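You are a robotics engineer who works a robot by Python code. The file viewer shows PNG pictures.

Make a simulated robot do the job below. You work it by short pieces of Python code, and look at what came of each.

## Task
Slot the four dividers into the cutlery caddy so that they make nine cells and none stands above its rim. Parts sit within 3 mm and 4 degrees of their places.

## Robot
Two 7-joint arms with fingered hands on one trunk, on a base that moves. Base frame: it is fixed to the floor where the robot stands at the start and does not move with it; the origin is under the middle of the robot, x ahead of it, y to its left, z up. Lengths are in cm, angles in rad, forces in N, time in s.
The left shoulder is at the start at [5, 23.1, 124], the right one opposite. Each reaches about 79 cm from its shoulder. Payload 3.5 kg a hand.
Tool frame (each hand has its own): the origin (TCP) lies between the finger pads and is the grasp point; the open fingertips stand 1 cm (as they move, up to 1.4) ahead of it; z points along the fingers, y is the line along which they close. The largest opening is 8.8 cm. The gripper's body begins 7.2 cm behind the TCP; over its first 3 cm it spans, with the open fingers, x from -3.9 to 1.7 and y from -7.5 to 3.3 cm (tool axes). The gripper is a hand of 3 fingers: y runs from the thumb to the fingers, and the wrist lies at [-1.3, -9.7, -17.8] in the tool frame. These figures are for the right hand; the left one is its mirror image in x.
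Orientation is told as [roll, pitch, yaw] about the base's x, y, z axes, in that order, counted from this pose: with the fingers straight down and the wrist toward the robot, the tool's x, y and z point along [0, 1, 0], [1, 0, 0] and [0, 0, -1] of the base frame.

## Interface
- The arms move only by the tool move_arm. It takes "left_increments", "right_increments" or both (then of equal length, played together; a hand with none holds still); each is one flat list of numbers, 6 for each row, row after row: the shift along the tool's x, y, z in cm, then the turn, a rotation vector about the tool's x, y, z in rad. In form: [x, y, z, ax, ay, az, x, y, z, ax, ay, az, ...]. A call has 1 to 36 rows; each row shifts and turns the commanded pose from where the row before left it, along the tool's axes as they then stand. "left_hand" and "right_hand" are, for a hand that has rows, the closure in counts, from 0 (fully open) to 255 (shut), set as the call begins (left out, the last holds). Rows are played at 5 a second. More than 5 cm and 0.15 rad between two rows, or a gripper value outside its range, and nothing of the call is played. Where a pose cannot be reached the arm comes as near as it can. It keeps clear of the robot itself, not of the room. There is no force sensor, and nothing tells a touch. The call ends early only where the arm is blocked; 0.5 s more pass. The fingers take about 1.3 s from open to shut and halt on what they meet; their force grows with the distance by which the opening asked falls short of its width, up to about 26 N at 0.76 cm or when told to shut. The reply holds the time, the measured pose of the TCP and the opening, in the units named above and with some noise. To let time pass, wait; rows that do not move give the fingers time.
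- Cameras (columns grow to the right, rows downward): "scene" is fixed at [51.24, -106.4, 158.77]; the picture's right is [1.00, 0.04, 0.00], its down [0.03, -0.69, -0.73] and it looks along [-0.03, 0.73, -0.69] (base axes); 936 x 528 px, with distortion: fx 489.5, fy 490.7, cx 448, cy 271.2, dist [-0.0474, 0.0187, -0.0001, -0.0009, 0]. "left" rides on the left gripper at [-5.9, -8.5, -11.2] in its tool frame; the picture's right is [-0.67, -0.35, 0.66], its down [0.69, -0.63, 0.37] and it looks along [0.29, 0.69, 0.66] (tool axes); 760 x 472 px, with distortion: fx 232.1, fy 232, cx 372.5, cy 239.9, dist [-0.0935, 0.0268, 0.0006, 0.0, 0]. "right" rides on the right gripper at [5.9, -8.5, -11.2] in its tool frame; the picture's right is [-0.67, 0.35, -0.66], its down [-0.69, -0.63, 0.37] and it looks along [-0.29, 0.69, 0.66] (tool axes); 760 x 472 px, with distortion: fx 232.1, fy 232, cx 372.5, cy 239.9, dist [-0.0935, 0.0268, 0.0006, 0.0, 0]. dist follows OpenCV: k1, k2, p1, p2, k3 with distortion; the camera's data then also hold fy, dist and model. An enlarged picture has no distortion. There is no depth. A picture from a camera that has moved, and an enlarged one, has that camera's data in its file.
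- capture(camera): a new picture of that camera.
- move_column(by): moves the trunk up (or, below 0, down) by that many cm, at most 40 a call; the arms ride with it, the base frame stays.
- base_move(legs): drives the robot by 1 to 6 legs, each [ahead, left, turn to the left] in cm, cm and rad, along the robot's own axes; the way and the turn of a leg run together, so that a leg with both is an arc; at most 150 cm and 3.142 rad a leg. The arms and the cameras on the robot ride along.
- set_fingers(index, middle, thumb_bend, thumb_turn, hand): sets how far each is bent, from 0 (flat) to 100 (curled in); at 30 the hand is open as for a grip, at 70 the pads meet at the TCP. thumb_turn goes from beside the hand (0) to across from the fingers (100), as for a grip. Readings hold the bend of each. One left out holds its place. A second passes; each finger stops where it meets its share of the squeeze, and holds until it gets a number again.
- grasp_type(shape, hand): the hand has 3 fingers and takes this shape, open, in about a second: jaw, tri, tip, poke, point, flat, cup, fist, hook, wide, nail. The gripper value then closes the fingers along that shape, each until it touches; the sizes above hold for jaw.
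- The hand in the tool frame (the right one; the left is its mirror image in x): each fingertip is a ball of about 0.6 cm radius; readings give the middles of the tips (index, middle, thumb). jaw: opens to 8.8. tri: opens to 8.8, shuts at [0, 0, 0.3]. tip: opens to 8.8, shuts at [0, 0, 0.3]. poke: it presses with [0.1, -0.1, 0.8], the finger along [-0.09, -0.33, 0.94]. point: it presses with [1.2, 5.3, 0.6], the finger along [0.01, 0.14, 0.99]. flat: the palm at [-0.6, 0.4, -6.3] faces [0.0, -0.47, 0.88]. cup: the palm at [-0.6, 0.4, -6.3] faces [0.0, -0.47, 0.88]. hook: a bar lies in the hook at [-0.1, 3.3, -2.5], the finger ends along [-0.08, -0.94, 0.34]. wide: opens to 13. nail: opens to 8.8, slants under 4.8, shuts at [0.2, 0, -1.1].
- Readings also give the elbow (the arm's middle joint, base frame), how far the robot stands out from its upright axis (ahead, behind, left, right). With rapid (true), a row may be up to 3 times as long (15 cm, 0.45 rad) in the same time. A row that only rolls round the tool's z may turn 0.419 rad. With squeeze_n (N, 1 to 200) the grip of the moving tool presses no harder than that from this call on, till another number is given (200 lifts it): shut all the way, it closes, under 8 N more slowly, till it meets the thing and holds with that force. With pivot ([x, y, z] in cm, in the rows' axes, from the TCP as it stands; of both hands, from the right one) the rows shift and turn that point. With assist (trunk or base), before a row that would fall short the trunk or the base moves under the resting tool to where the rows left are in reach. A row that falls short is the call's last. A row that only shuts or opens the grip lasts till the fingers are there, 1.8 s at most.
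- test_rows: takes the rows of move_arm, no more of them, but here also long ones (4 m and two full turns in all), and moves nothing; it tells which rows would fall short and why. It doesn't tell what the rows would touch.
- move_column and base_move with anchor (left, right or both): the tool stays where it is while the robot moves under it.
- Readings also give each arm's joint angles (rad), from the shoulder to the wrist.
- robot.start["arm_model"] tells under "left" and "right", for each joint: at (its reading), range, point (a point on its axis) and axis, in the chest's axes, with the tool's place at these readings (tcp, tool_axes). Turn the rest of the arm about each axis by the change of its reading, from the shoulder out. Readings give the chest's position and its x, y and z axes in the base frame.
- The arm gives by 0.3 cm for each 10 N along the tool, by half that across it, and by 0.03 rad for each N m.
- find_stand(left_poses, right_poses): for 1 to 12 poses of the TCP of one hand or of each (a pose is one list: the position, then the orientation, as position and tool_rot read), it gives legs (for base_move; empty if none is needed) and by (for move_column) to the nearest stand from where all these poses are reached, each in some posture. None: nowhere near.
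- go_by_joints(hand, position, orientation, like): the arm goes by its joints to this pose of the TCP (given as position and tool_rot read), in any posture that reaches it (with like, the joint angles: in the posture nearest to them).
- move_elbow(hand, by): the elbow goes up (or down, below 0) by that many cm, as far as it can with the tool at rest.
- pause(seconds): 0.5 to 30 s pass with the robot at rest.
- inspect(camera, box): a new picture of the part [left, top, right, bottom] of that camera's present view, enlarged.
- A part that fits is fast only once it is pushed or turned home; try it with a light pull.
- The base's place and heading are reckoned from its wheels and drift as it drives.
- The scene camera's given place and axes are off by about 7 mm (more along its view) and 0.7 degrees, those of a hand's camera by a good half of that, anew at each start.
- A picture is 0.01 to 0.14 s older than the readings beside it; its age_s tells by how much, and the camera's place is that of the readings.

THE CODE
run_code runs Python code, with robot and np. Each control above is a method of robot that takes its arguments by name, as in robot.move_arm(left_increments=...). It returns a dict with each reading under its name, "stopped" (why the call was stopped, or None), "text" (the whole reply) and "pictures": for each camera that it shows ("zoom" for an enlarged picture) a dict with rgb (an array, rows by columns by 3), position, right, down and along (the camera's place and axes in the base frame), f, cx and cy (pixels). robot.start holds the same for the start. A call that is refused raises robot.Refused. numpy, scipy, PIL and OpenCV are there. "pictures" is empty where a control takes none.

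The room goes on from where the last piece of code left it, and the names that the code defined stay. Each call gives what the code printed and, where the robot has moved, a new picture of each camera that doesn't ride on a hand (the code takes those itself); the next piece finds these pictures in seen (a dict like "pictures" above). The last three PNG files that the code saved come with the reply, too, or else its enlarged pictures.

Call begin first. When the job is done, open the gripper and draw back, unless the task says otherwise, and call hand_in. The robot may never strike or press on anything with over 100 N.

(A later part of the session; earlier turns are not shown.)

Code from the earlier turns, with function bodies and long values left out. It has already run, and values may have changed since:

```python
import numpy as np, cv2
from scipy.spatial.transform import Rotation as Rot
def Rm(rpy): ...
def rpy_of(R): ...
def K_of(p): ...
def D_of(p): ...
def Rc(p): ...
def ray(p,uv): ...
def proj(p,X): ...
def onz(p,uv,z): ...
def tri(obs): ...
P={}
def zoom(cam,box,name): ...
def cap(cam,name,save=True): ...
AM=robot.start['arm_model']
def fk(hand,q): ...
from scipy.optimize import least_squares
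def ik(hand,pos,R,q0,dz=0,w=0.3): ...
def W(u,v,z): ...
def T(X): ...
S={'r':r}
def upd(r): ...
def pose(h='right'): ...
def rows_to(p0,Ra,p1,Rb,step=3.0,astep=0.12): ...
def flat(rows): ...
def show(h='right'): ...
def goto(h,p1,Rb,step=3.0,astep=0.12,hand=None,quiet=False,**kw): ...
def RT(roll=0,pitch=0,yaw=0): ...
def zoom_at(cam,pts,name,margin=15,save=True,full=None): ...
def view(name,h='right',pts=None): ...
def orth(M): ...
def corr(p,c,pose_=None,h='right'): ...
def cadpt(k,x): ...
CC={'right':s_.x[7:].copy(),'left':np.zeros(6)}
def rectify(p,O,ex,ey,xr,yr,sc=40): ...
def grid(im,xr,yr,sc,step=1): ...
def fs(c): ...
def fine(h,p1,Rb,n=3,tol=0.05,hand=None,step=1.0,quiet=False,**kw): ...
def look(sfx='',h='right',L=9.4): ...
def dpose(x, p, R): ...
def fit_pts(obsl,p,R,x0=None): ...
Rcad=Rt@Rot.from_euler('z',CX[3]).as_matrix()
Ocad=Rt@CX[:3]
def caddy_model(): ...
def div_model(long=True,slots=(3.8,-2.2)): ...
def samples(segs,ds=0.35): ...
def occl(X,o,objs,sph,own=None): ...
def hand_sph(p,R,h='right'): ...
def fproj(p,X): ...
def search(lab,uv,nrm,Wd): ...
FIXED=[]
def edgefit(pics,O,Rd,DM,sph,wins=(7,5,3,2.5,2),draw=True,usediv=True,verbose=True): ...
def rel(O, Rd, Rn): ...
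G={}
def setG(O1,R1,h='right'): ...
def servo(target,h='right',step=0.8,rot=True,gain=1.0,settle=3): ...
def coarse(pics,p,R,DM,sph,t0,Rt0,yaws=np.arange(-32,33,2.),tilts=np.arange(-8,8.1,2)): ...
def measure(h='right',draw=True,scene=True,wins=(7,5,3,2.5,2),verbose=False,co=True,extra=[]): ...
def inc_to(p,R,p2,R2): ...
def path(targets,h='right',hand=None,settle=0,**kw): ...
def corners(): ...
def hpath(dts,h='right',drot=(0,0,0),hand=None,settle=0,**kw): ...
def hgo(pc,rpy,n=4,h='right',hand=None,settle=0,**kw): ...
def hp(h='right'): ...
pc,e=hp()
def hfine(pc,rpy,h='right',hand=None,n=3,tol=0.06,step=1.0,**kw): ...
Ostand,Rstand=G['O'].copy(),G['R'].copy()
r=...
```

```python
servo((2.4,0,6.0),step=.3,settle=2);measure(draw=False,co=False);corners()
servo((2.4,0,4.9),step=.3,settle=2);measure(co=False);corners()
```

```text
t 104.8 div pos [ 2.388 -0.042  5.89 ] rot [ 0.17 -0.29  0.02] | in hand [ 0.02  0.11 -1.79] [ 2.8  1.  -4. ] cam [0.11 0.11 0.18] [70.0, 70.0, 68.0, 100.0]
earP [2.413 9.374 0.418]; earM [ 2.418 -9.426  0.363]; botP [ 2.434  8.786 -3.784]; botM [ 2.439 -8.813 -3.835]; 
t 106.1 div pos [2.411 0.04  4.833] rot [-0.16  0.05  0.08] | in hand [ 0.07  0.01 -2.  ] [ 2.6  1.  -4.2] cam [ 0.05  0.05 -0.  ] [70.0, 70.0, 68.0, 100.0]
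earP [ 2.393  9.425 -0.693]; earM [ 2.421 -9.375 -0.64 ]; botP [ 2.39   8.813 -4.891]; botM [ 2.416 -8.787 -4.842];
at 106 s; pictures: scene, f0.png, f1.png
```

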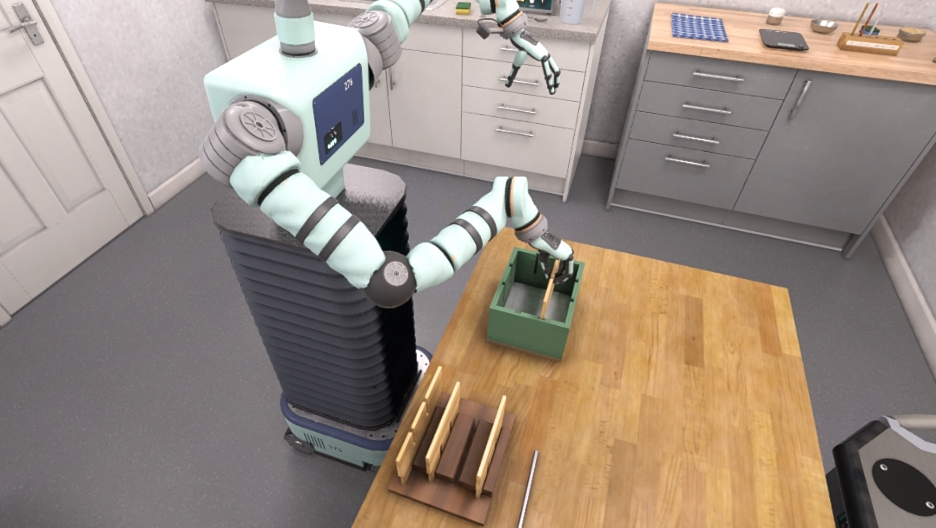

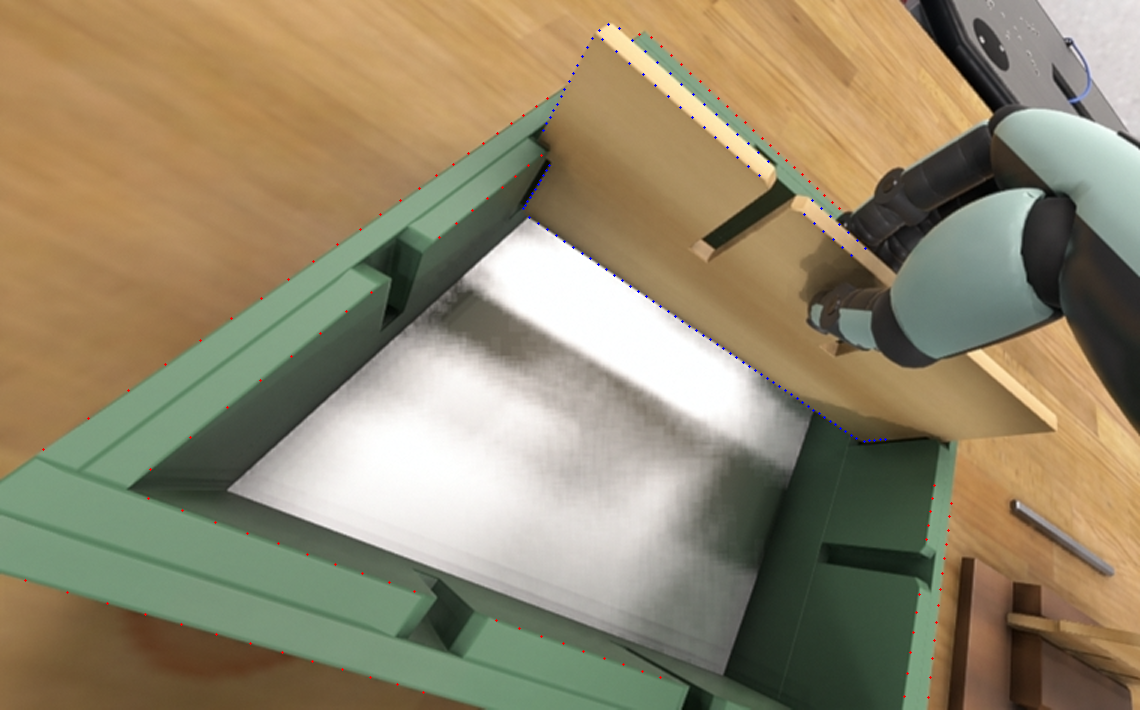

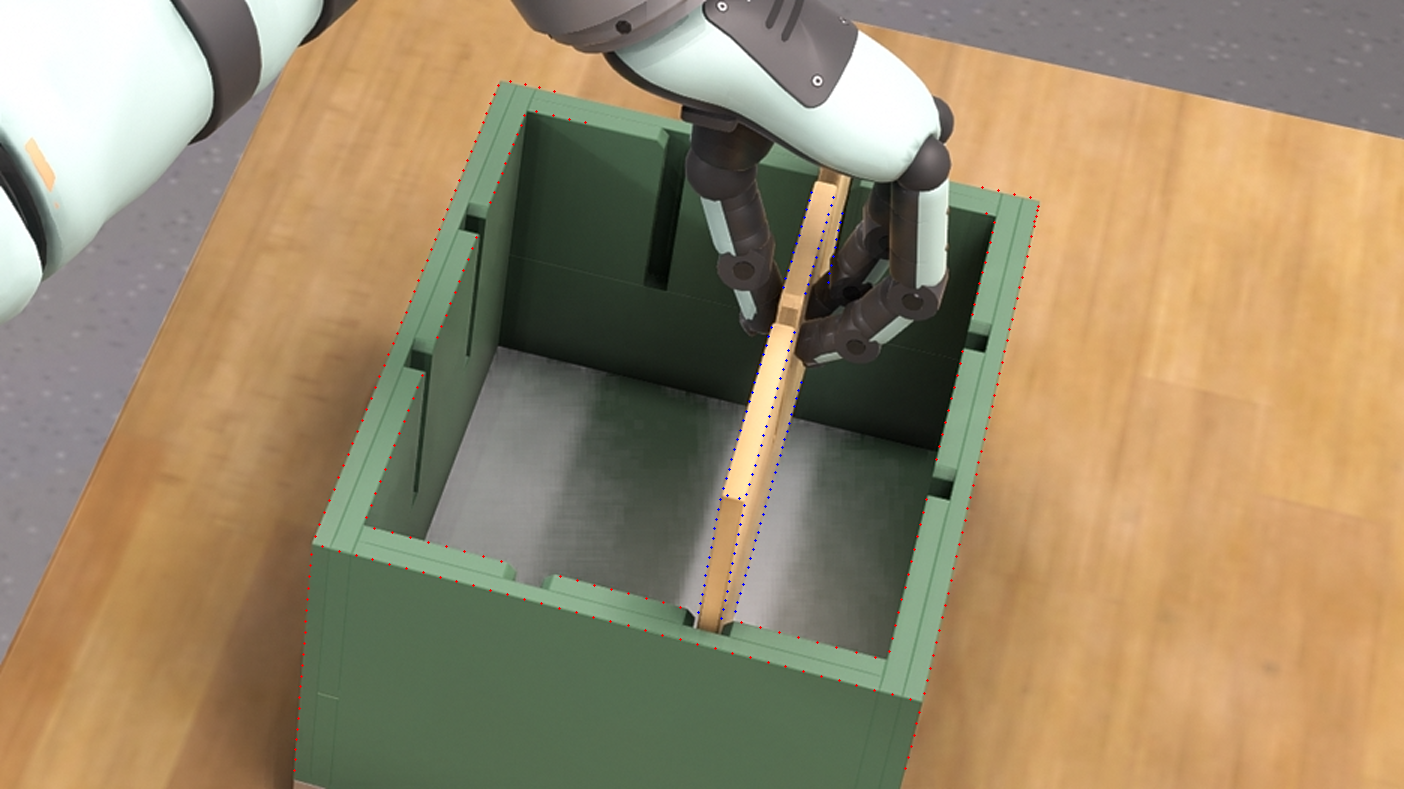

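```python
servo((2.4,0,2.4),step=.4,settle=2,rot=False);measure(draw=False,co=False)
servo((2.4,0,0.5),step=.4,settle=2,rot=False);measure(draw=False,co=False)
servo((2.4,0,-0.15),step=.25,settle=2,rot=False);measure(co=False,verbose=True);corners()
```

```text
t 108.4 div pos [2.394 0.064 2.536] rot [-0.45  0.11 -0.35] | in hand [-0.05  0.05 -1.94] [ 2.6  0.6 -3.7] cam [0.12 0.03 0.15] [68.0, 70.0, 68.0, 100.0]
t 110.0 div pos [2.472 0.067 0.347] rot [-0.65 -0.07 -0.  ] | in hand [ 0.06  0.08 -1.93] [ 2.5  0.4 -4. ] cam [-0.    0.1   0.11] [69.0, 70.0, 68.0, 100.0]
 fit [(0, 'cad', 110, 0.18), (0, 'div', 101, 0.19), (1, 'cad', 252, 0.01), (1, 'div', 79, 0.22)] camcorr [ 0.132  0.137  0.14  -0.002 -0.003 -0.003  0.038  0.317 -0.154 -0.002  0.     0.003]
t 111.1 div pos [ 2.448 -0.05  -0.153] rot [ 0.08  0.11 -0.14] | in hand [-0.02  0.01 -1.88] [ 2.7  1.1 -3.9] cam [0.13 0.14 0.14] [69.0, 70.0, 68.0, 100.0]
earP [ 2.461  9.358 -5.64 ]; earM [ 2.414 -9.442 -5.666]; botP [ 2.451  8.763 -9.84 ]; botM [ 2.407 -8.836 -9.865];
at 111 s; pictures: scene, f0.png, f1.png
```

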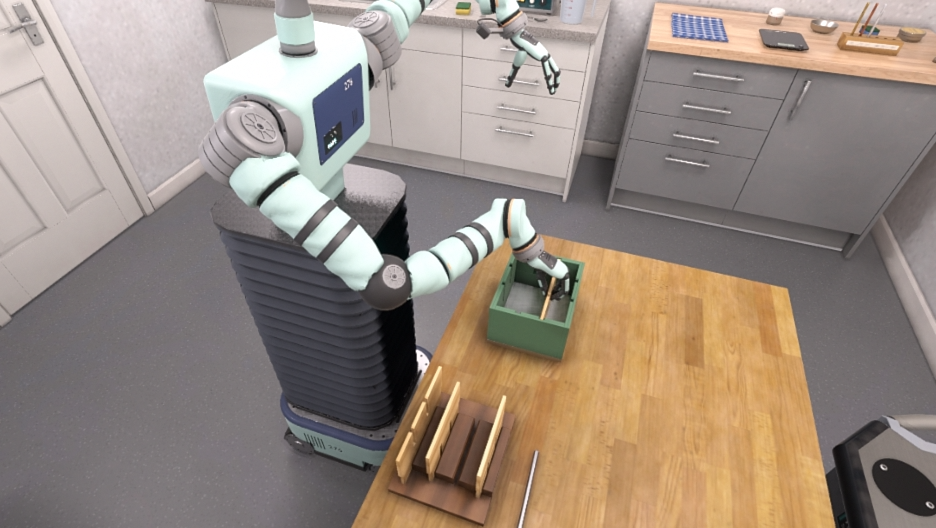

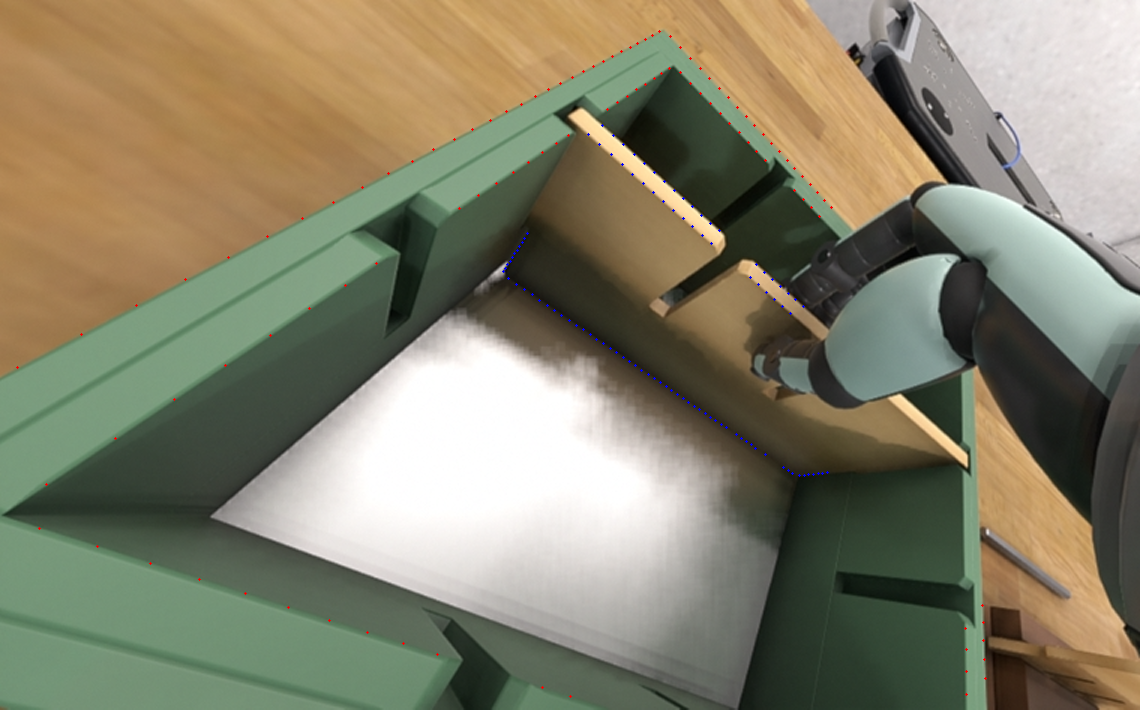

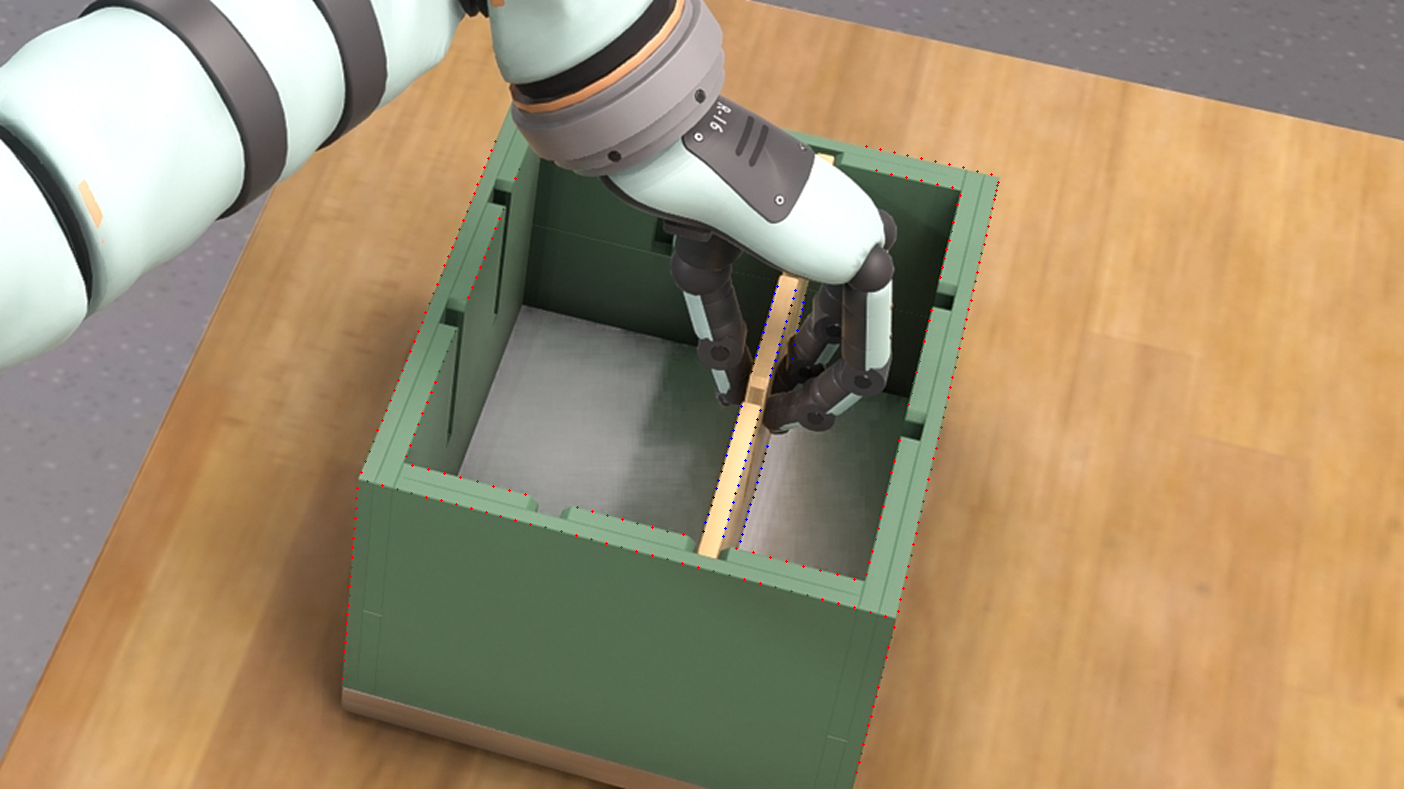

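```python
hpath([(0,0,-.15),(0,0,-.3)],settle=2);measure(draw=False,co=False)
r=upd(robot.move_arm(right_increments=[0]*6*3,right_hand=218));print(r['right_finger_gap'])
measure(draw=False,co=False);Os,Rs=G['O'].copy(),G['R'].copy()
hpath([(0,0,z) for z in(.7,1.5,2.5,4,6,8,10)],settle=2)
setG(Os,Rs);measure(co=False,verbose=True)
```

```text
t 112.0 div pos [ 2.44  -0.049 -0.149] rot [ 0.1   0.07 -0.14] | in hand [ 0.    0.14 -1.9 ] [ 2.7  1.  -3.7] cam [-0.08  0.13  0.11] [69.0, 70.0, 68.0, 100.0]
1.08
t 113.6 div pos [ 2.435 -0.059 -0.147] rot [ 0.11  0.03 -0.12] | in hand [-0.03  0.12 -2.09] [ 2.6  1.2 -3.8] cam [-0.08  0.    0.05] [64.0, 65.0, 66.0, 100.0]
 fit [(0, 'cad', 170, 0.26), (0, 'div', 141, 0.03), (1, 'cad', 262, 0.01), (1, 'div', 102, 0.02)] camcorr [ 0.282  0.306 -0.002 -0.007  0.006 -0.012 -0.05   0.423 -0.173 -0.003 -0.     0.004]
t 115.5 div pos [ 2.417 -0.023 -0.37 ] rot [ 0.7  -0.16 -0.1 ] | in hand [ 0.26 -0.09  8.2 ] [ 2.5  1.8 -3.8] cam [ 0.28  0.31 -0.  ] [64.0, 65.0, 66.0, 100.0]
at 116 s; pictures: scene, f0.png, f1.png
```

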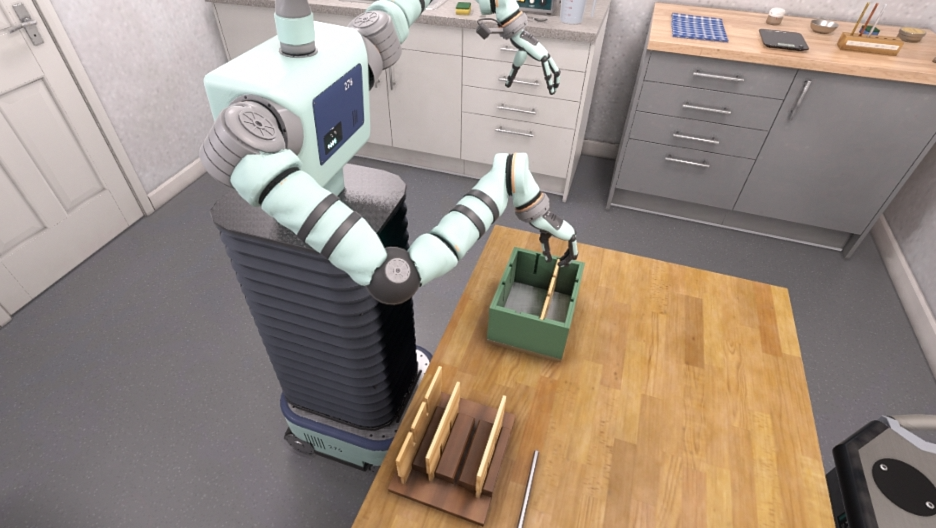

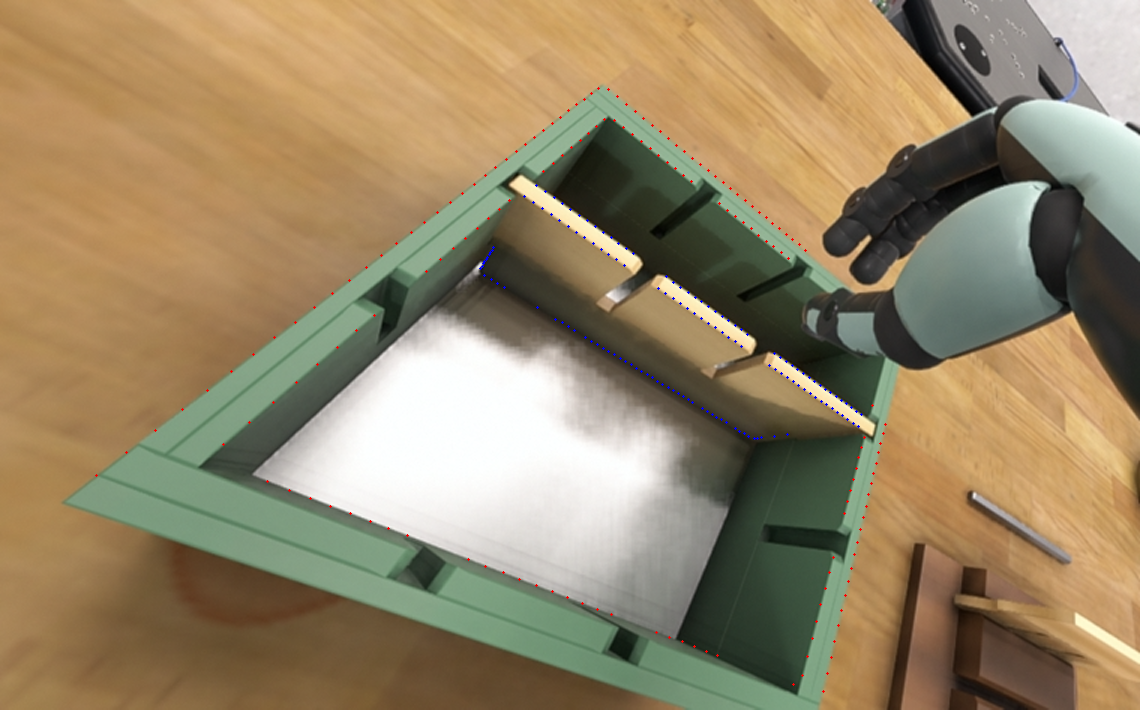

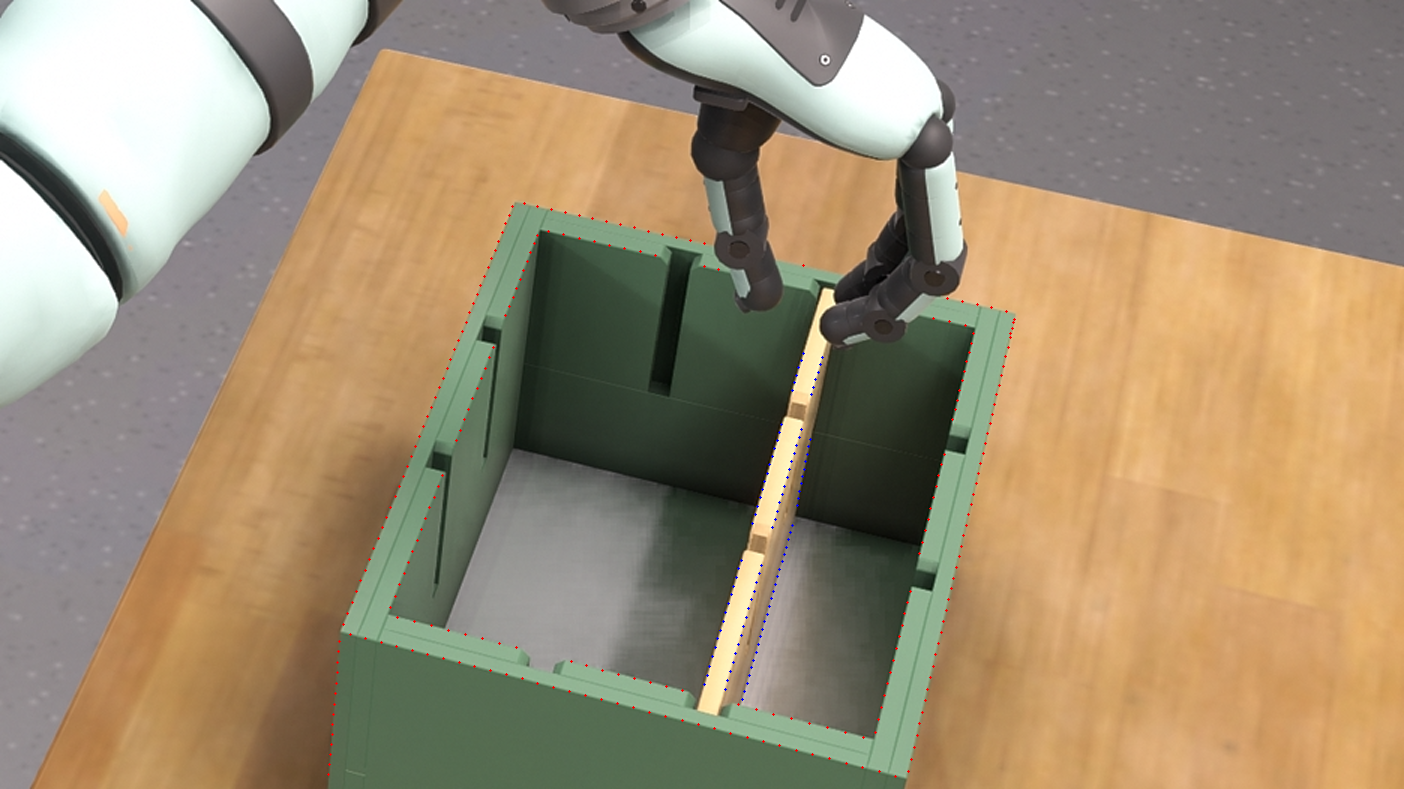

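```python
FIXED.append((Os,Rs,div_model(True)))
r=S['r'];Cp=np.array(r['chest position']);Ca=orth(np.array(r['chest axes']).T)
q=np.array(r['right_joint angles']);pf,Rf,_=fk('right',q);print(Ca@pf+Cp,r['right_position'])
rg=np.array(AM['right']['range'])
rng=np.random.default_rng(0)
def allik(pos,R,n=25,dz=0):
    out=[]
    for i in range(n):
        q,e,el=ik('right',pos,R,rng.uniform(rg[:,0],rg[:,1]),dz=dz)
        if e<.1 and not any(np.abs(q-o[0]).max()<.15 for o in out): out.append((q,el))
    return out
for z in(85,99):
  print(z)
  for q,el in allik(W(61.9,-46.4,z),RT(yaw=np.pi)): print(q,T(el),np.min(np.minimum(q-rg[:,0],rg[:,1]-q)).round(2))
```

```text
[ 70.006 -32.217  94.281] [70.13, -32.34, 94.14]
85
[ 1.242  1.126 -1.698  1.383 -1.771  1.853 -0.18 ] [ 49.818 -54.022 119.297] 0.87
[ 1.45  -0.146  2.055  1.378  0.646  1.955 -1.592] [ 55.574 -23.444 112.72 ] 0.26
[ 1.015 -0.196  1.322  1.382 -0.146 -2.78  -2.893] [ 50.684 -25.431 103.044] 0.08
[ 1.493 -0.121  2.134  1.377 -1.311 -1.886  2.807] [ 56.052 -23.68  113.909] 0.2
[ 1.02   1.116 -1.331  1.382  2.486 -2.093 -1.971] [ 47.844 -55.097 115.525] 0.38
99
[ 1.809 -0.097  2.141  1.585  0.304  2.021 -1.738] [ 56.67  -21.453 123.292] 0.3
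[ 1.572  1.329 -1.782  1.591 -1.764  2.122 -0.257] [ 47.386 -55.725 128.085] 0.74
[ 1.794 -0.106  2.117  1.586 -1.463 -2.044  2.751] [ 56.632 -21.358 122.821] 0.25
at 116 s; pictures: none, as the robot has not moved
```

```python
def track(q,wps,dz=0,verbose=True):
    mid=rg.mean(1);hw=(rg[:,1]-rg[:,0])/2;worst=9;emax=0
    for a,b in zip(wps[:-1],wps[1:]):
        a=np.array(a,float);b=np.array(b,float);n=int(max(np.linalg.norm((b-a)[:3])/3,abs(b[3]-a[3])/.15,1))+1
        for t in np.linspace(0,1,n+1)[1:]:
            w=a+t*(b-a);pc=Ca.T@(W(*w[:3])-Cp-[0,0,dz]);Rr=Ca.T@RT(yaw=w[3]);qp=q.copy()
            def f(q):
                p,Rq,_=fk('right',q);return np.r_[(p-pc),30*Rot.from_matrix(Rq@Rr.T).as_rotvec(),.3*((q-mid)/hw)**3,.3*(q-qp)]
            s=least_squares(f,np.clip(q,rg[:,0]+.001,rg[:,1]-.001),bounds=(rg[:,0],rg[:,1]));q=s.x
            emax=max(emax,np.linalg.norm(s.fun[:6]));worst=min(worst,np.min(np.minimum(q-rg[:,0],rg[:,1]-q)))
        if verbose: print('   ',b,q.round(2),round(emax,2),T(Ca@fk('right',q)[2][3]+Cp+[0,0,dz]).round(0))
    return q,emax,worst
for name,q0_,dz in [('A',[1.242,1.126,-1.698,1.383,-1.771,1.853,-0.18],0),('B',[1.02,1.116,-1.331,1.382,2.486,-2.093,-1.971],0),('B',[1.02,1.116,-1.331,1.382,2.486,-2.093,-1.971],8)]:
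  for ye in((0,2*np.pi) if name=='A' else (0,)):
    print(name,dz,ye)
    print(track(np.array(q0_),[(61.9,-46.4,86,np.pi),(61.9,-46.4,85,np.pi),(61.9,-46.4,98,np.pi),(66,-30,98,(np.pi+ye)/2),(72,-10.3,98,ye),(72,-10.3,84.5,ye)],dz)[1:])
```

```text
A 0 0
    [ 61.9   -46.4    85.      3.142] [ 1.24  1.13 -1.7   1.38 -1.77  1.85 -0.18] 0.0 [ 50. -54. 119.]
    [ 61.9   -46.4    98.      3.142] [ 1.53  1.32 -1.75  1.58 -1.78  2.11 -0.25] 0.0 [ 48. -56. 127.]
    [ 66.    -30.     98.      1.571] [ 1.21  1.33 -1.29  1.85 -1.32  1.07  1.83] 0.0 [ 46. -58. 123.]
    [ 72.  -10.3  98.    0. ] [ 1.05  0.45 -0.55  1.43 -2.86  1.86  3.  ] 16.51 [ 55. -39. 108.]
    [ 72.  -10.3  84.5   0. ] [ 0.67  0.27 -0.43  1.3  -2.86  1.31  3.  ] 16.69 [ 47. -37.  98.]
(np.float64(16.688824969289186), np.float64(4.440892098500626e-16))
A 0 6.283185307179586
    [ 61.9   -46.4    85.      3.142] [ 1.24  1.13 -1.7   1.38 -1.77  1.85 -0.18] 0.0 [ 50. -54. 119.]
    [ 61.9   -46.4    98.      3.142] [ 1.53  1.32 -1.75  1.58 -1.78  2.11 -0.25] 0.0 [ 48. -56. 127.]
    [ 66.    -30.     98.      4.712] [ 1.9   0.82 -2.01  1.89 -2.12  1.88 -0.82] 0.0 [ 56. -42. 133.]
    [ 72.    -10.3    98.      6.283] [ 1.97  0.57 -1.98  1.82 -2.4   1.16 -1.51] 0.0 [ 57. -34. 133.]
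    [ 72.    -10.3    84.5     6.283] [ 1.69  0.38 -2.08  1.61 -2.66  1.1  -1.32] 0.01 [ 59. -31. 123.]
(np.float64(0.0053152871619119284), np.float64(0.20476225686944804))
B 0 0
    [ 61.9   -46.4    85.      3.142] [ 1.02  1.12 -1.33  1.38  2.49 -2.09 -1.97] 0.0 [ 48. -55. 116.]
    [ 61.9   -46.4    98.      3.142] [ 1.4   1.33 -1.57  1.59  2.82 -2.22 -1.84] 0.01 [ 47. -56. 125.]
    [ 66.    -30.     98.      1.571] [ 0.92  1.24 -0.88  1.84  2.28 -1.3  -0.56] 0.13 [ 45. -58. 117.]
    [ 72.  -10.3  98.    0. ] [ 1.28  0.57 -1.16  1.82  1.29 -1.91  2.07] 0.13 [ 57. -40. 115.]
    [ 72.  -10.3  84.5   0. ] [ 1.03  0.45 -1.25  1.61  0.88 -1.63  1.93] 0.13 [ 54. -39. 106.]
(np.float64(0.12615115684636533), np.float64(4.440892098500626e-16))
B 8 0
    [ 61.9   -46.4    85.      3.142] [ 0.87  0.93 -1.24  1.14  2.29 -2.03 -2.11] 0.0 [ 48. -52. 117.]
    [ 61.9   -46.4    98.      3.142] [ 1.12  1.21 -1.37  1.48  2.61 -2.16 -1.89] 0.0 [ 48. -56. 127.]
    [ 66.    -30.     98.      1.571] [ 0.75  1.1  -0.84  1.74  2.12 -1.26 -0.66] 0.0 [ 44. -57. 120.]
    [ 72.  -10.3  98.    0. ] [ 0.87  0.35 -0.9   1.72  0.89 -1.92  1.77] 0.0 [ 51. -37. 110.]
    [ 72.  -10.3  84.5   0. ] [ 0.78  0.29 -1.09  1.38  0.55 -1.45  1.69] 0.0 [ 48. -36. 108.]
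(np.float64(0.004555213573029727), np.float64(0.18668153754419992))
at 116 s; pictures: none, as the robot has not moved
```

```python
r=upd(robot.move_column(by=8));show();show('left')
goto('right',W(66,-32,100),RT(yaw=.8),step=4)
def test(wps,h='right'):
    p0,Ra=pose(h);rows=[]
    for w in wps:
        p1,Rb=W(*w[:3]),RT(yaw=w[3]);rows+=rows_to(p0,Ra,p1,Rb,100,.5);p0,Ra=p1,Rb
    print(len(rows),robot.test_rows(**{h+'_increments':flat(rows)})['text'])
test([(62,-46.4,96,2.0),(62,-46.4,92,np.pi),(62,-46.4,85,np.pi)])
test([(62,-46.4,98,2.0),(62,-46.4,98,np.pi)])
```

```text
right t 117.0 uvz [ 76.753 -10.362 101.9  ] rpy(table) [-0.013 -0.046 -0.069] gap 1.08 stop None q [0.721, -0.061, -0.393, 1.492, 0.431, -1.908, 1.271] chestz 129.27
left t 117.0 uvz [ 62.087  20.508 122.97 ] rpy(table) [-0.001  0.    -0.002] gap 8.74 stop None q [1.309, 1.723, -0.97, 2.302, 1.826, -1.436, 1.407] chestz 129.27
right t 119.4 uvz [ 66.082 -32.117 100.   ] rpy(table) [-0.005 -0.004  0.793] gap 1.08 stop None q [0.297, 0.764, -0.22, 1.986, 1.471, -1.569, 0.26] chestz 129.21
7 every row is in reach
right fingertips at the last pose, as now bent (base frame): [[44.3, -62.7, 84.8], [44.7, -61.4, 84.8], [46.9, -62.8, 84.8]]
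6 every row is in reach
right fingertips at the last pose, as now bent (base frame): [[44.3, -62.7, 97.8], [44.7, -61.4, 97.8], [46.9, -62.8, 97.8]]
at 119 s; pictures: scene
```

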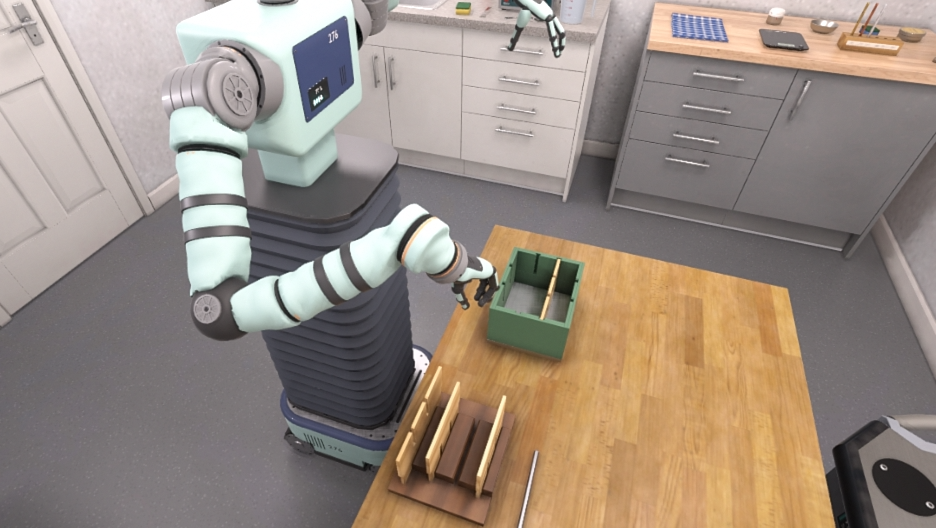

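```python
goto('right',W(62,-46.4,98),RT(yaw=2.0),step=4)
goto('right',W(62,-46.4,98),RT(yaw=np.pi-1e-3),step=4,hand=200)
fine('right',W(61.9,-46.4,88.5),RT(yaw=np.pi),n=3,step=1.5)
test([(61.9,-46.4,84.5,np.pi),(61.9,-46.4,98,np.pi),(63,-40,99,np.pi/2+.3),(72,-10.3,99,0),(72,-10.3,84.5,0)])
p,R=pose()
zoom_at('scene',[p+[-8,0,10],p+[8,0,-8]],'a')
z=zoom_at('right',[p+R@np.array(k) for k in [(10,0,2),(-10,0,2),(0,3,-2),(9,0,12),(-9,0,12)]],'b')
```

```text
right t 122.0 uvz [ 61.954 -46.442  97.97 ] rpy(table) [ 0.001 -0.005  2.007] gap 1.08 stop None q [0.442, 0.991, -0.286, 1.41, 2.489, -2.243, -0.937] chestz 129.19
right t 124.5 uvz [ 62.051 -46.214  98.06 ] rpy(table) [-0.001 -0.004  3.139] gap 1.66 stop None q [0.904, 1.075, -1.044, 1.382, 2.658, -2.494, -1.658] chestz 129.42
right t 127.8 uvz [ 61.888 -46.295  88.52 ] rpy(table) [-0.006 -0.004 -3.135] gap 1.66 stop None q [0.761, 0.895, -0.977, 1.169, 2.328, -2.335, -1.906] chestz 129.23
10 every row is in reach
right fingertips at the last pose, as now bent (base frame): [[67.5, -30.7, 84.1], [67.1, -32.1, 84.1], [64.3, -30.5, 84.1]]
at 128 s; pictures: scene, a.png, b.png
```

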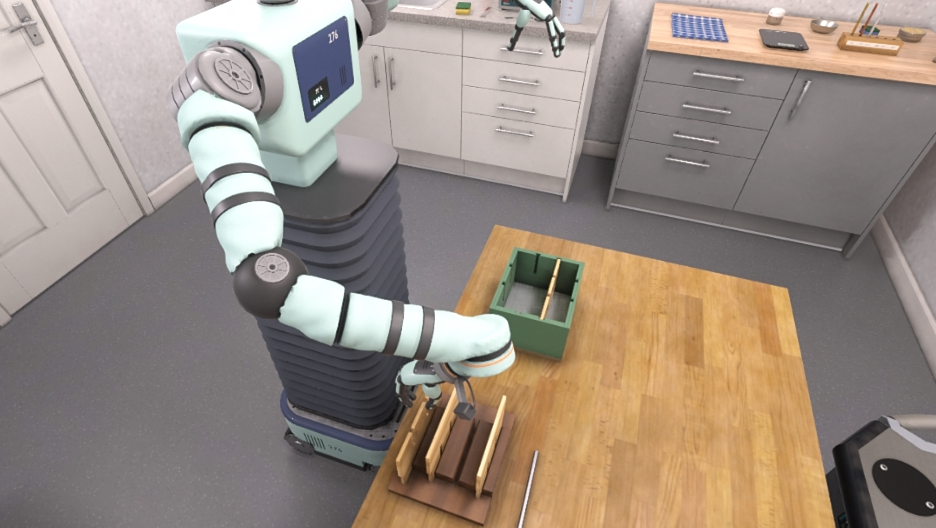

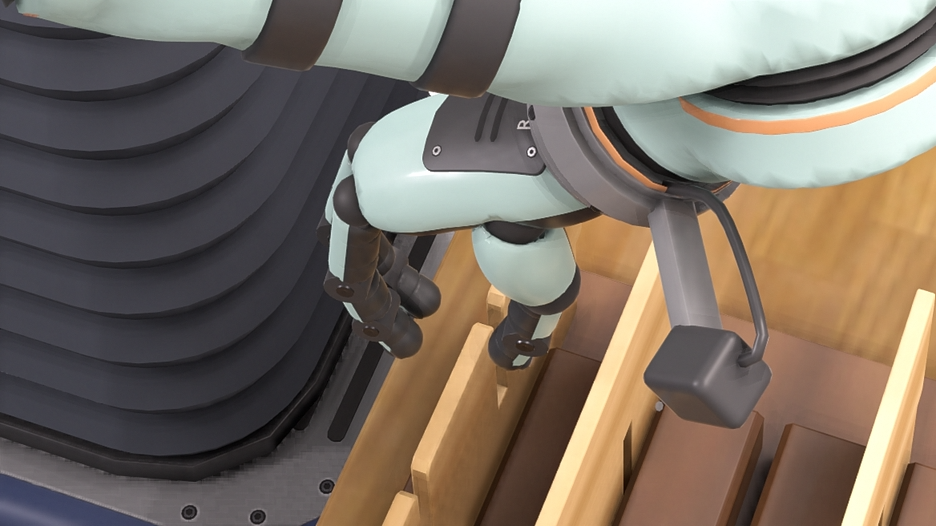

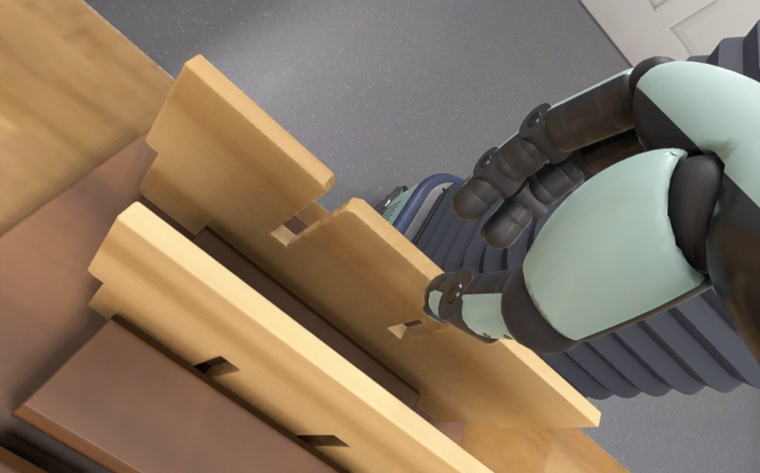

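```python
def rack_model(long=True):
    segs,bx=div_model(long);segs=[s for s in segs if not(s[0][2]>9.6 and s[1][2]>9.6)]
    if long:
        for x in(3.8,-2.2): segs+=[((x-.38,-.3,.4),(x-.38,-.3,4.7)),((x+.38,-.3,.4),(x+.38,-.3,4.7))]
    return segs,bx
pa=corr(P['a'],CC['scene']);pb=corr(P['b'],CC['right'])
O1,R1,ps_,x=edgefit([(pb,(.001,.0001))],W(61.88,-46.35,86.3),RT(yaw=np.pi),rack_model(),hand_sph(p,R),wins=(10,7,5,3,2))
print(T(O1),np.degrees(Rot.from_matrix(R1@RT(yaw=np.pi).T).as_rotvec()),'in tool',R.T@(O1-p), 'cam in tool',R.T@(P['b']['position']-p))
print(S['r']['right_fingertips'])
for n,a,b in [('index',(403,338),(474,199)),('middle',(421,299),(502,230)),('thumb',(511,347),(445,297))]:
    X,e=tri([(pa,a),(pb,b)]);print(n,R.T@(X-p),e,T(X))
print(proj(pa,[O1+R1@np.array(l) for l in[(3.3,0,0),(-1.7,0,0)]]))
```

```text
fit [(0, 'div', 131, 0.24)] camcorr [ 0.  0.  0.  0. -0.  0.]
[ 62.041 -46.598  86.261] [-0.001 -0.106  0.129] in tool [ 0.317 -0.161  2.257] cam in tool [  6.128  -8.592 -11.261]
[[0.69, 1.49, 0.27], [-0.71, 1.52, 0.26], [0.0, -1.61, 0.31]]
index [ 0.955  1.455 -0.09 ] [0.12, 0.12] [ 60.439 -47.26   88.61 ]
middle [-0.615  1.555  0.2  ] [0.11, 0.11] [ 60.328 -45.689  88.33 ]
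thumb [-0.02  -1.576  0.419] [0.19, 0.19] [ 63.462 -46.263  88.095]
[[422.315 475.827]
 [484.774 334.398]]
at 128 s; pictures: f0.png
```

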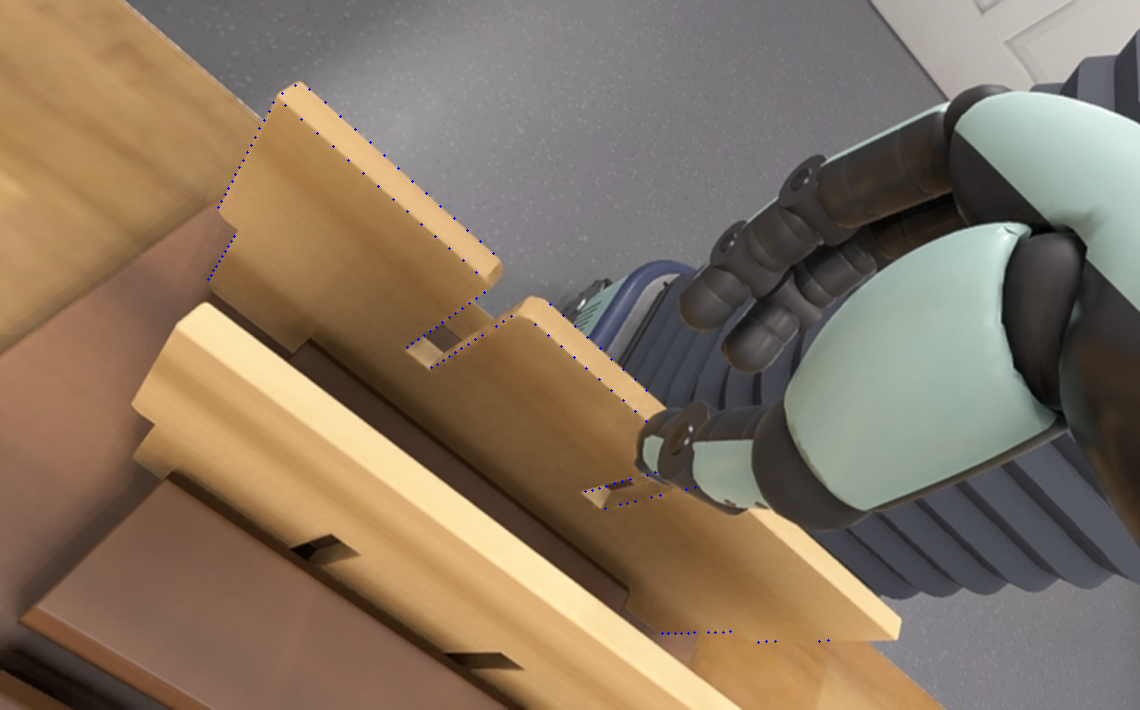

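```python
pg=p+R@np.array([0.15,-0.1,4.2]);Rg=RT(yaw=np.pi)
fine('right',pg+[0,0,2.7],Rg,n=2)
fine('right',pg,Rg,n=2,step=.7)
def nominal_pic(pic,h='right'):
    return corr(pic,CC[h],pose(h),h)
def inhand(name='b',model=None,t=None,Rr=None,wins=(10,7,5,3,2),draw=True):
    p,R=pose();L=G['L']
    z=zoom_at('right',[p+R@np.array(k) for k in [(L+.5,0,-2),(-L-.5,0,-2),(0,3,-2),(L,0,9),(-L,0,9)]],name,save=False)
    t=G['t'] if t is None else np.array(t,float);Rr=G['Rt'] if Rr is None else Rr
    O1,R1,ps_,x=edgefit([(nominal_pic(z),(.001,.0001))],p+R@t,R@Rr,model or G['DM'],hand_sph(p,R),wins=wins,draw=draw,verbose=False)
    setG(O1,R1);print('t',S['r']['time_s'],'in hand',G['t'].round(2),np.degrees(Rot.from_matrix(G['Rt']).as_rotvec()).round(1),S['r']['right_fingertips'])
inhand(model=rack_model(),t=(0,0,-1.9),Rr=np.eye(3))
p,R=pose();zoom_at('scene',[p+[-8,0,10],p+[8,0,-8]],'a')
```

```text
right t 129.6 uvz [ 61.94  -46.227  86.83 ] rpy(table) [0.003 0.003 3.137] gap 1.66 stop None q [0.747, 0.852, -0.965, 1.107, 2.269, -2.311, -1.944] chestz 129.23
right t 131.6 uvz [ 61.973 -46.436  84.33 ] rpy(table) [ 0.003 -0.003 -3.137] gap 1.66 stop None q [0.73, 0.785, -0.944, 1.002, 2.178, -2.274, -2.035] chestz 129.23
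t 131.6 in hand [-0.02  0.05 -1.83] [ 0.8 -0.5  0.6] [[0.69, 1.49, 0.27], [-0.71, 1.52, 0.26], [0.0, -1.61, 0.31]]
at 132 s; pictures: scene, f0.png, a.png
```

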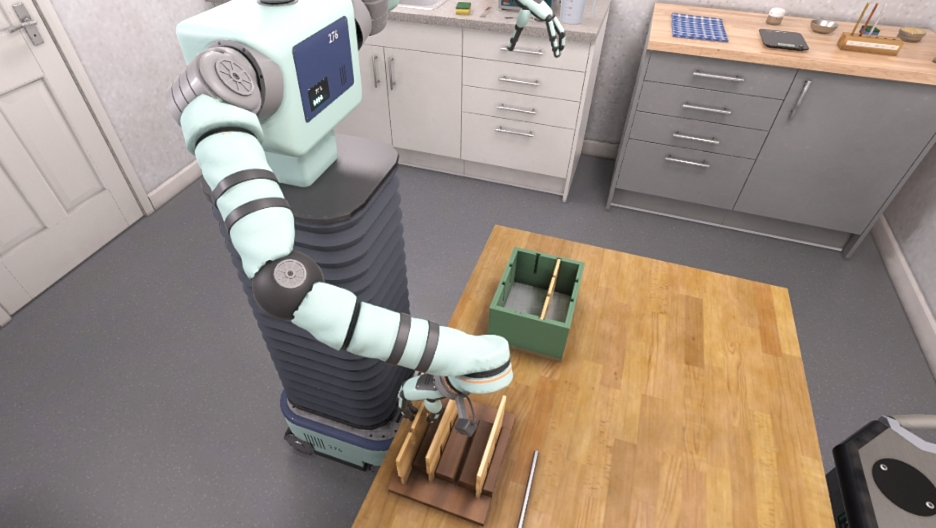

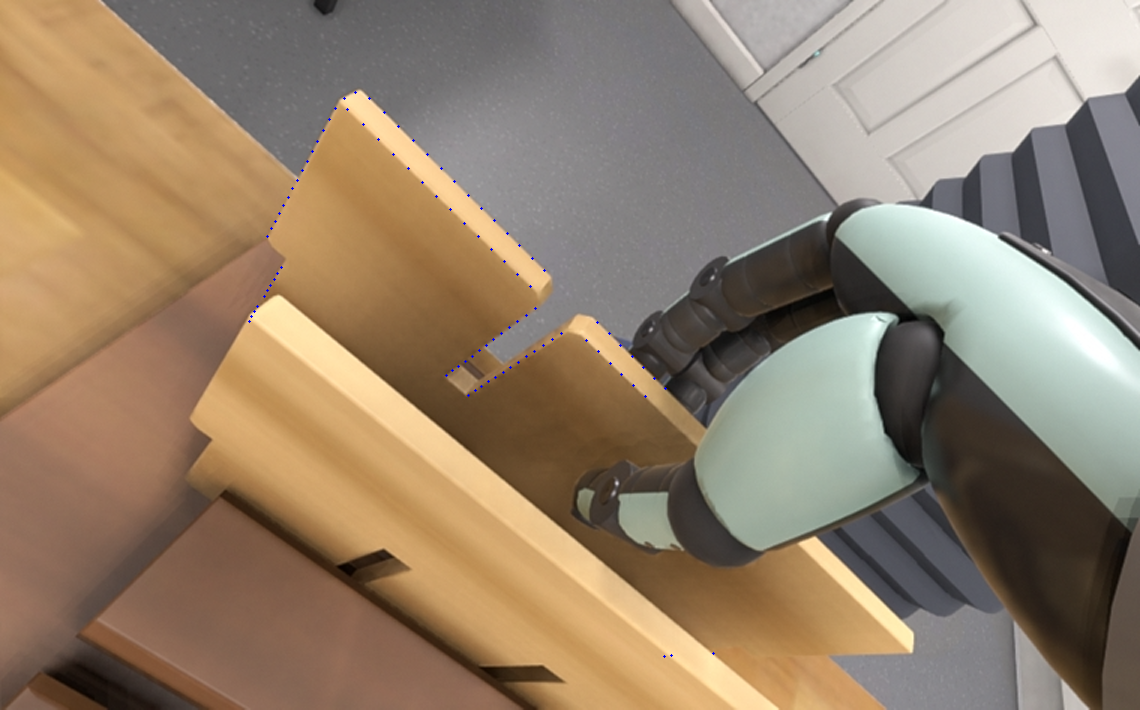

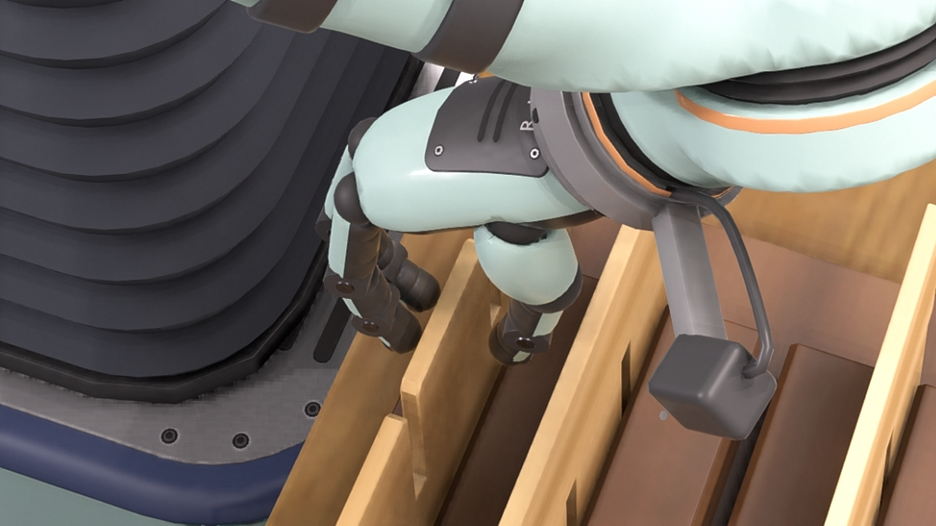

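```python
r=upd(robot.move_arm(right_increments=[0]*6*6,right_hand=255,squeeze_n=10))
inhand(model=rack_model(),draw=False)
hpath([(0,0,z) for z in(.4,.9,1.5,2.2,3,3.8)],settle=1)
inhand(model=rack_model(),draw=False)
hpath([(0,0,z) for z in(1,2.2,3.5,5,6.5,8,9,9.7)],settle=2)
inhand();show()
```

```text
t 133.4 in hand [-0.04  0.03 -1.86] [ 0.4 -0.5 -0.2] [[0.81, 0.84, 0.32], [-0.68, 0.74, 0.36], [0.06, -0.59, 0.29]]
t 135.2 in hand [ 0.06  0.22 -1.63] [ 0.7 -0.8 -0.5] [[0.81, 0.84, 0.32], [-0.68, 0.74, 0.36], [0.06, -0.59, 0.29]]
t 137.3 in hand [-0.03  0.05 -1.81] [ 0.  -0.4 -1.1] [[0.81, 0.84, 0.32], [-0.68, 0.74, 0.36], [-0.1, -0.62, 0.28]]
right t 137.3 uvz [ 61.842 -46.623  97.81 ] rpy(table) [ 0.003 -0.003 -3.137] gap 0.05 stop None q [0.925, 1.1, -1.096, 1.396, 2.639, -2.433, -1.714] chestz 129.23
at 137 s; pictures: scene, f0.png
```

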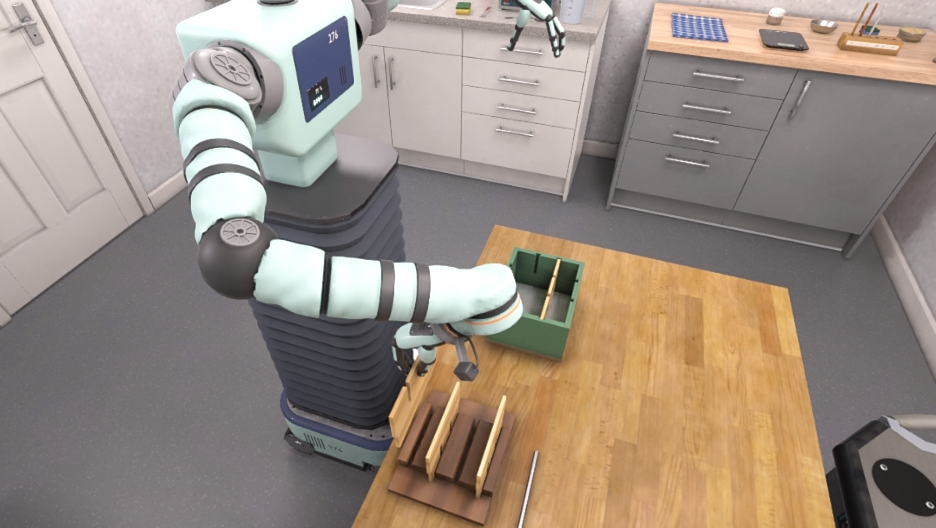

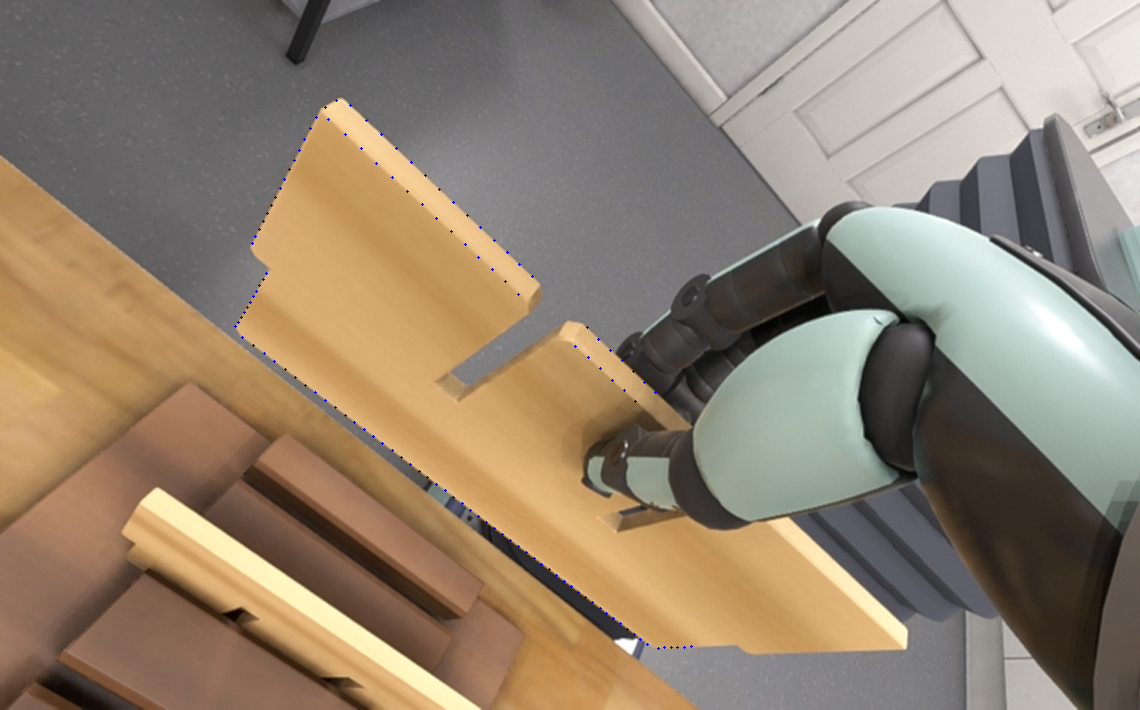

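```python
goto('right',W(64,-41,98.5),RT(yaw=np.pi/2+.3),step=2,astep=.09)
inhand(draw=False)
goto('right',W(72,-10.3,97.5),RT(yaw=0),step=2,astep=.09)
upd(robot.pause(seconds=0.7))
measure(verbose=True);corners()
```

```text
right t 140.8 uvz [ 63.9   -40.806  98.51 ] rpy(table) [-0.006 -0.004  1.872] gap 0.04 stop None q [0.747, 1.225, -0.916, 1.515, 2.513, -1.562, -1.147] chestz 129.23
t 140.8 in hand [ 0.    0.11 -1.74] [ 0.2 -0.4 -1.2] [[0.81, 0.84, 0.32], [-0.68, 0.74, 0.36], [0.07, -0.63, 0.35]]
right t 146.0 uvz [ 72.4   -10.251  97.6  ] rpy(table) [ 0.001 -0.002  0.   ] gap 0.2 stop None q [0.977, 0.419, -1.086, 1.632, 0.956, -1.759, 1.843] chestz 129.3
 fit [(0, 'cad', 172, 0.24), (0, 'div', 126, 0.25), (1, 'cad', 281, 0.01), (1, 'div', 169, 0.24)] camcorr [ 0.046  0.236  0.059 -0.003  0.001 -0.002  0.027  0.404 -0.201 -0.003  0.     0.003]
t 146.7 div pos [-1.718 -0.195 12.855] rot [0.76 2.01 1.85] | in hand [-0.17  0.25 -1.52] [ 2.   0.7 -1.8] cam [0.05 0.24 0.06] [69.0, 68.0, 70.0, 100.0]
earP [-2.213  9.269  7.489]; earM [-1.611 -9.519  7.228]; botP [-2.342  8.723  3.284]; botM [-1.778 -8.866  3.039];
at 147 s; pictures: scene, f0.png, f1.png
```

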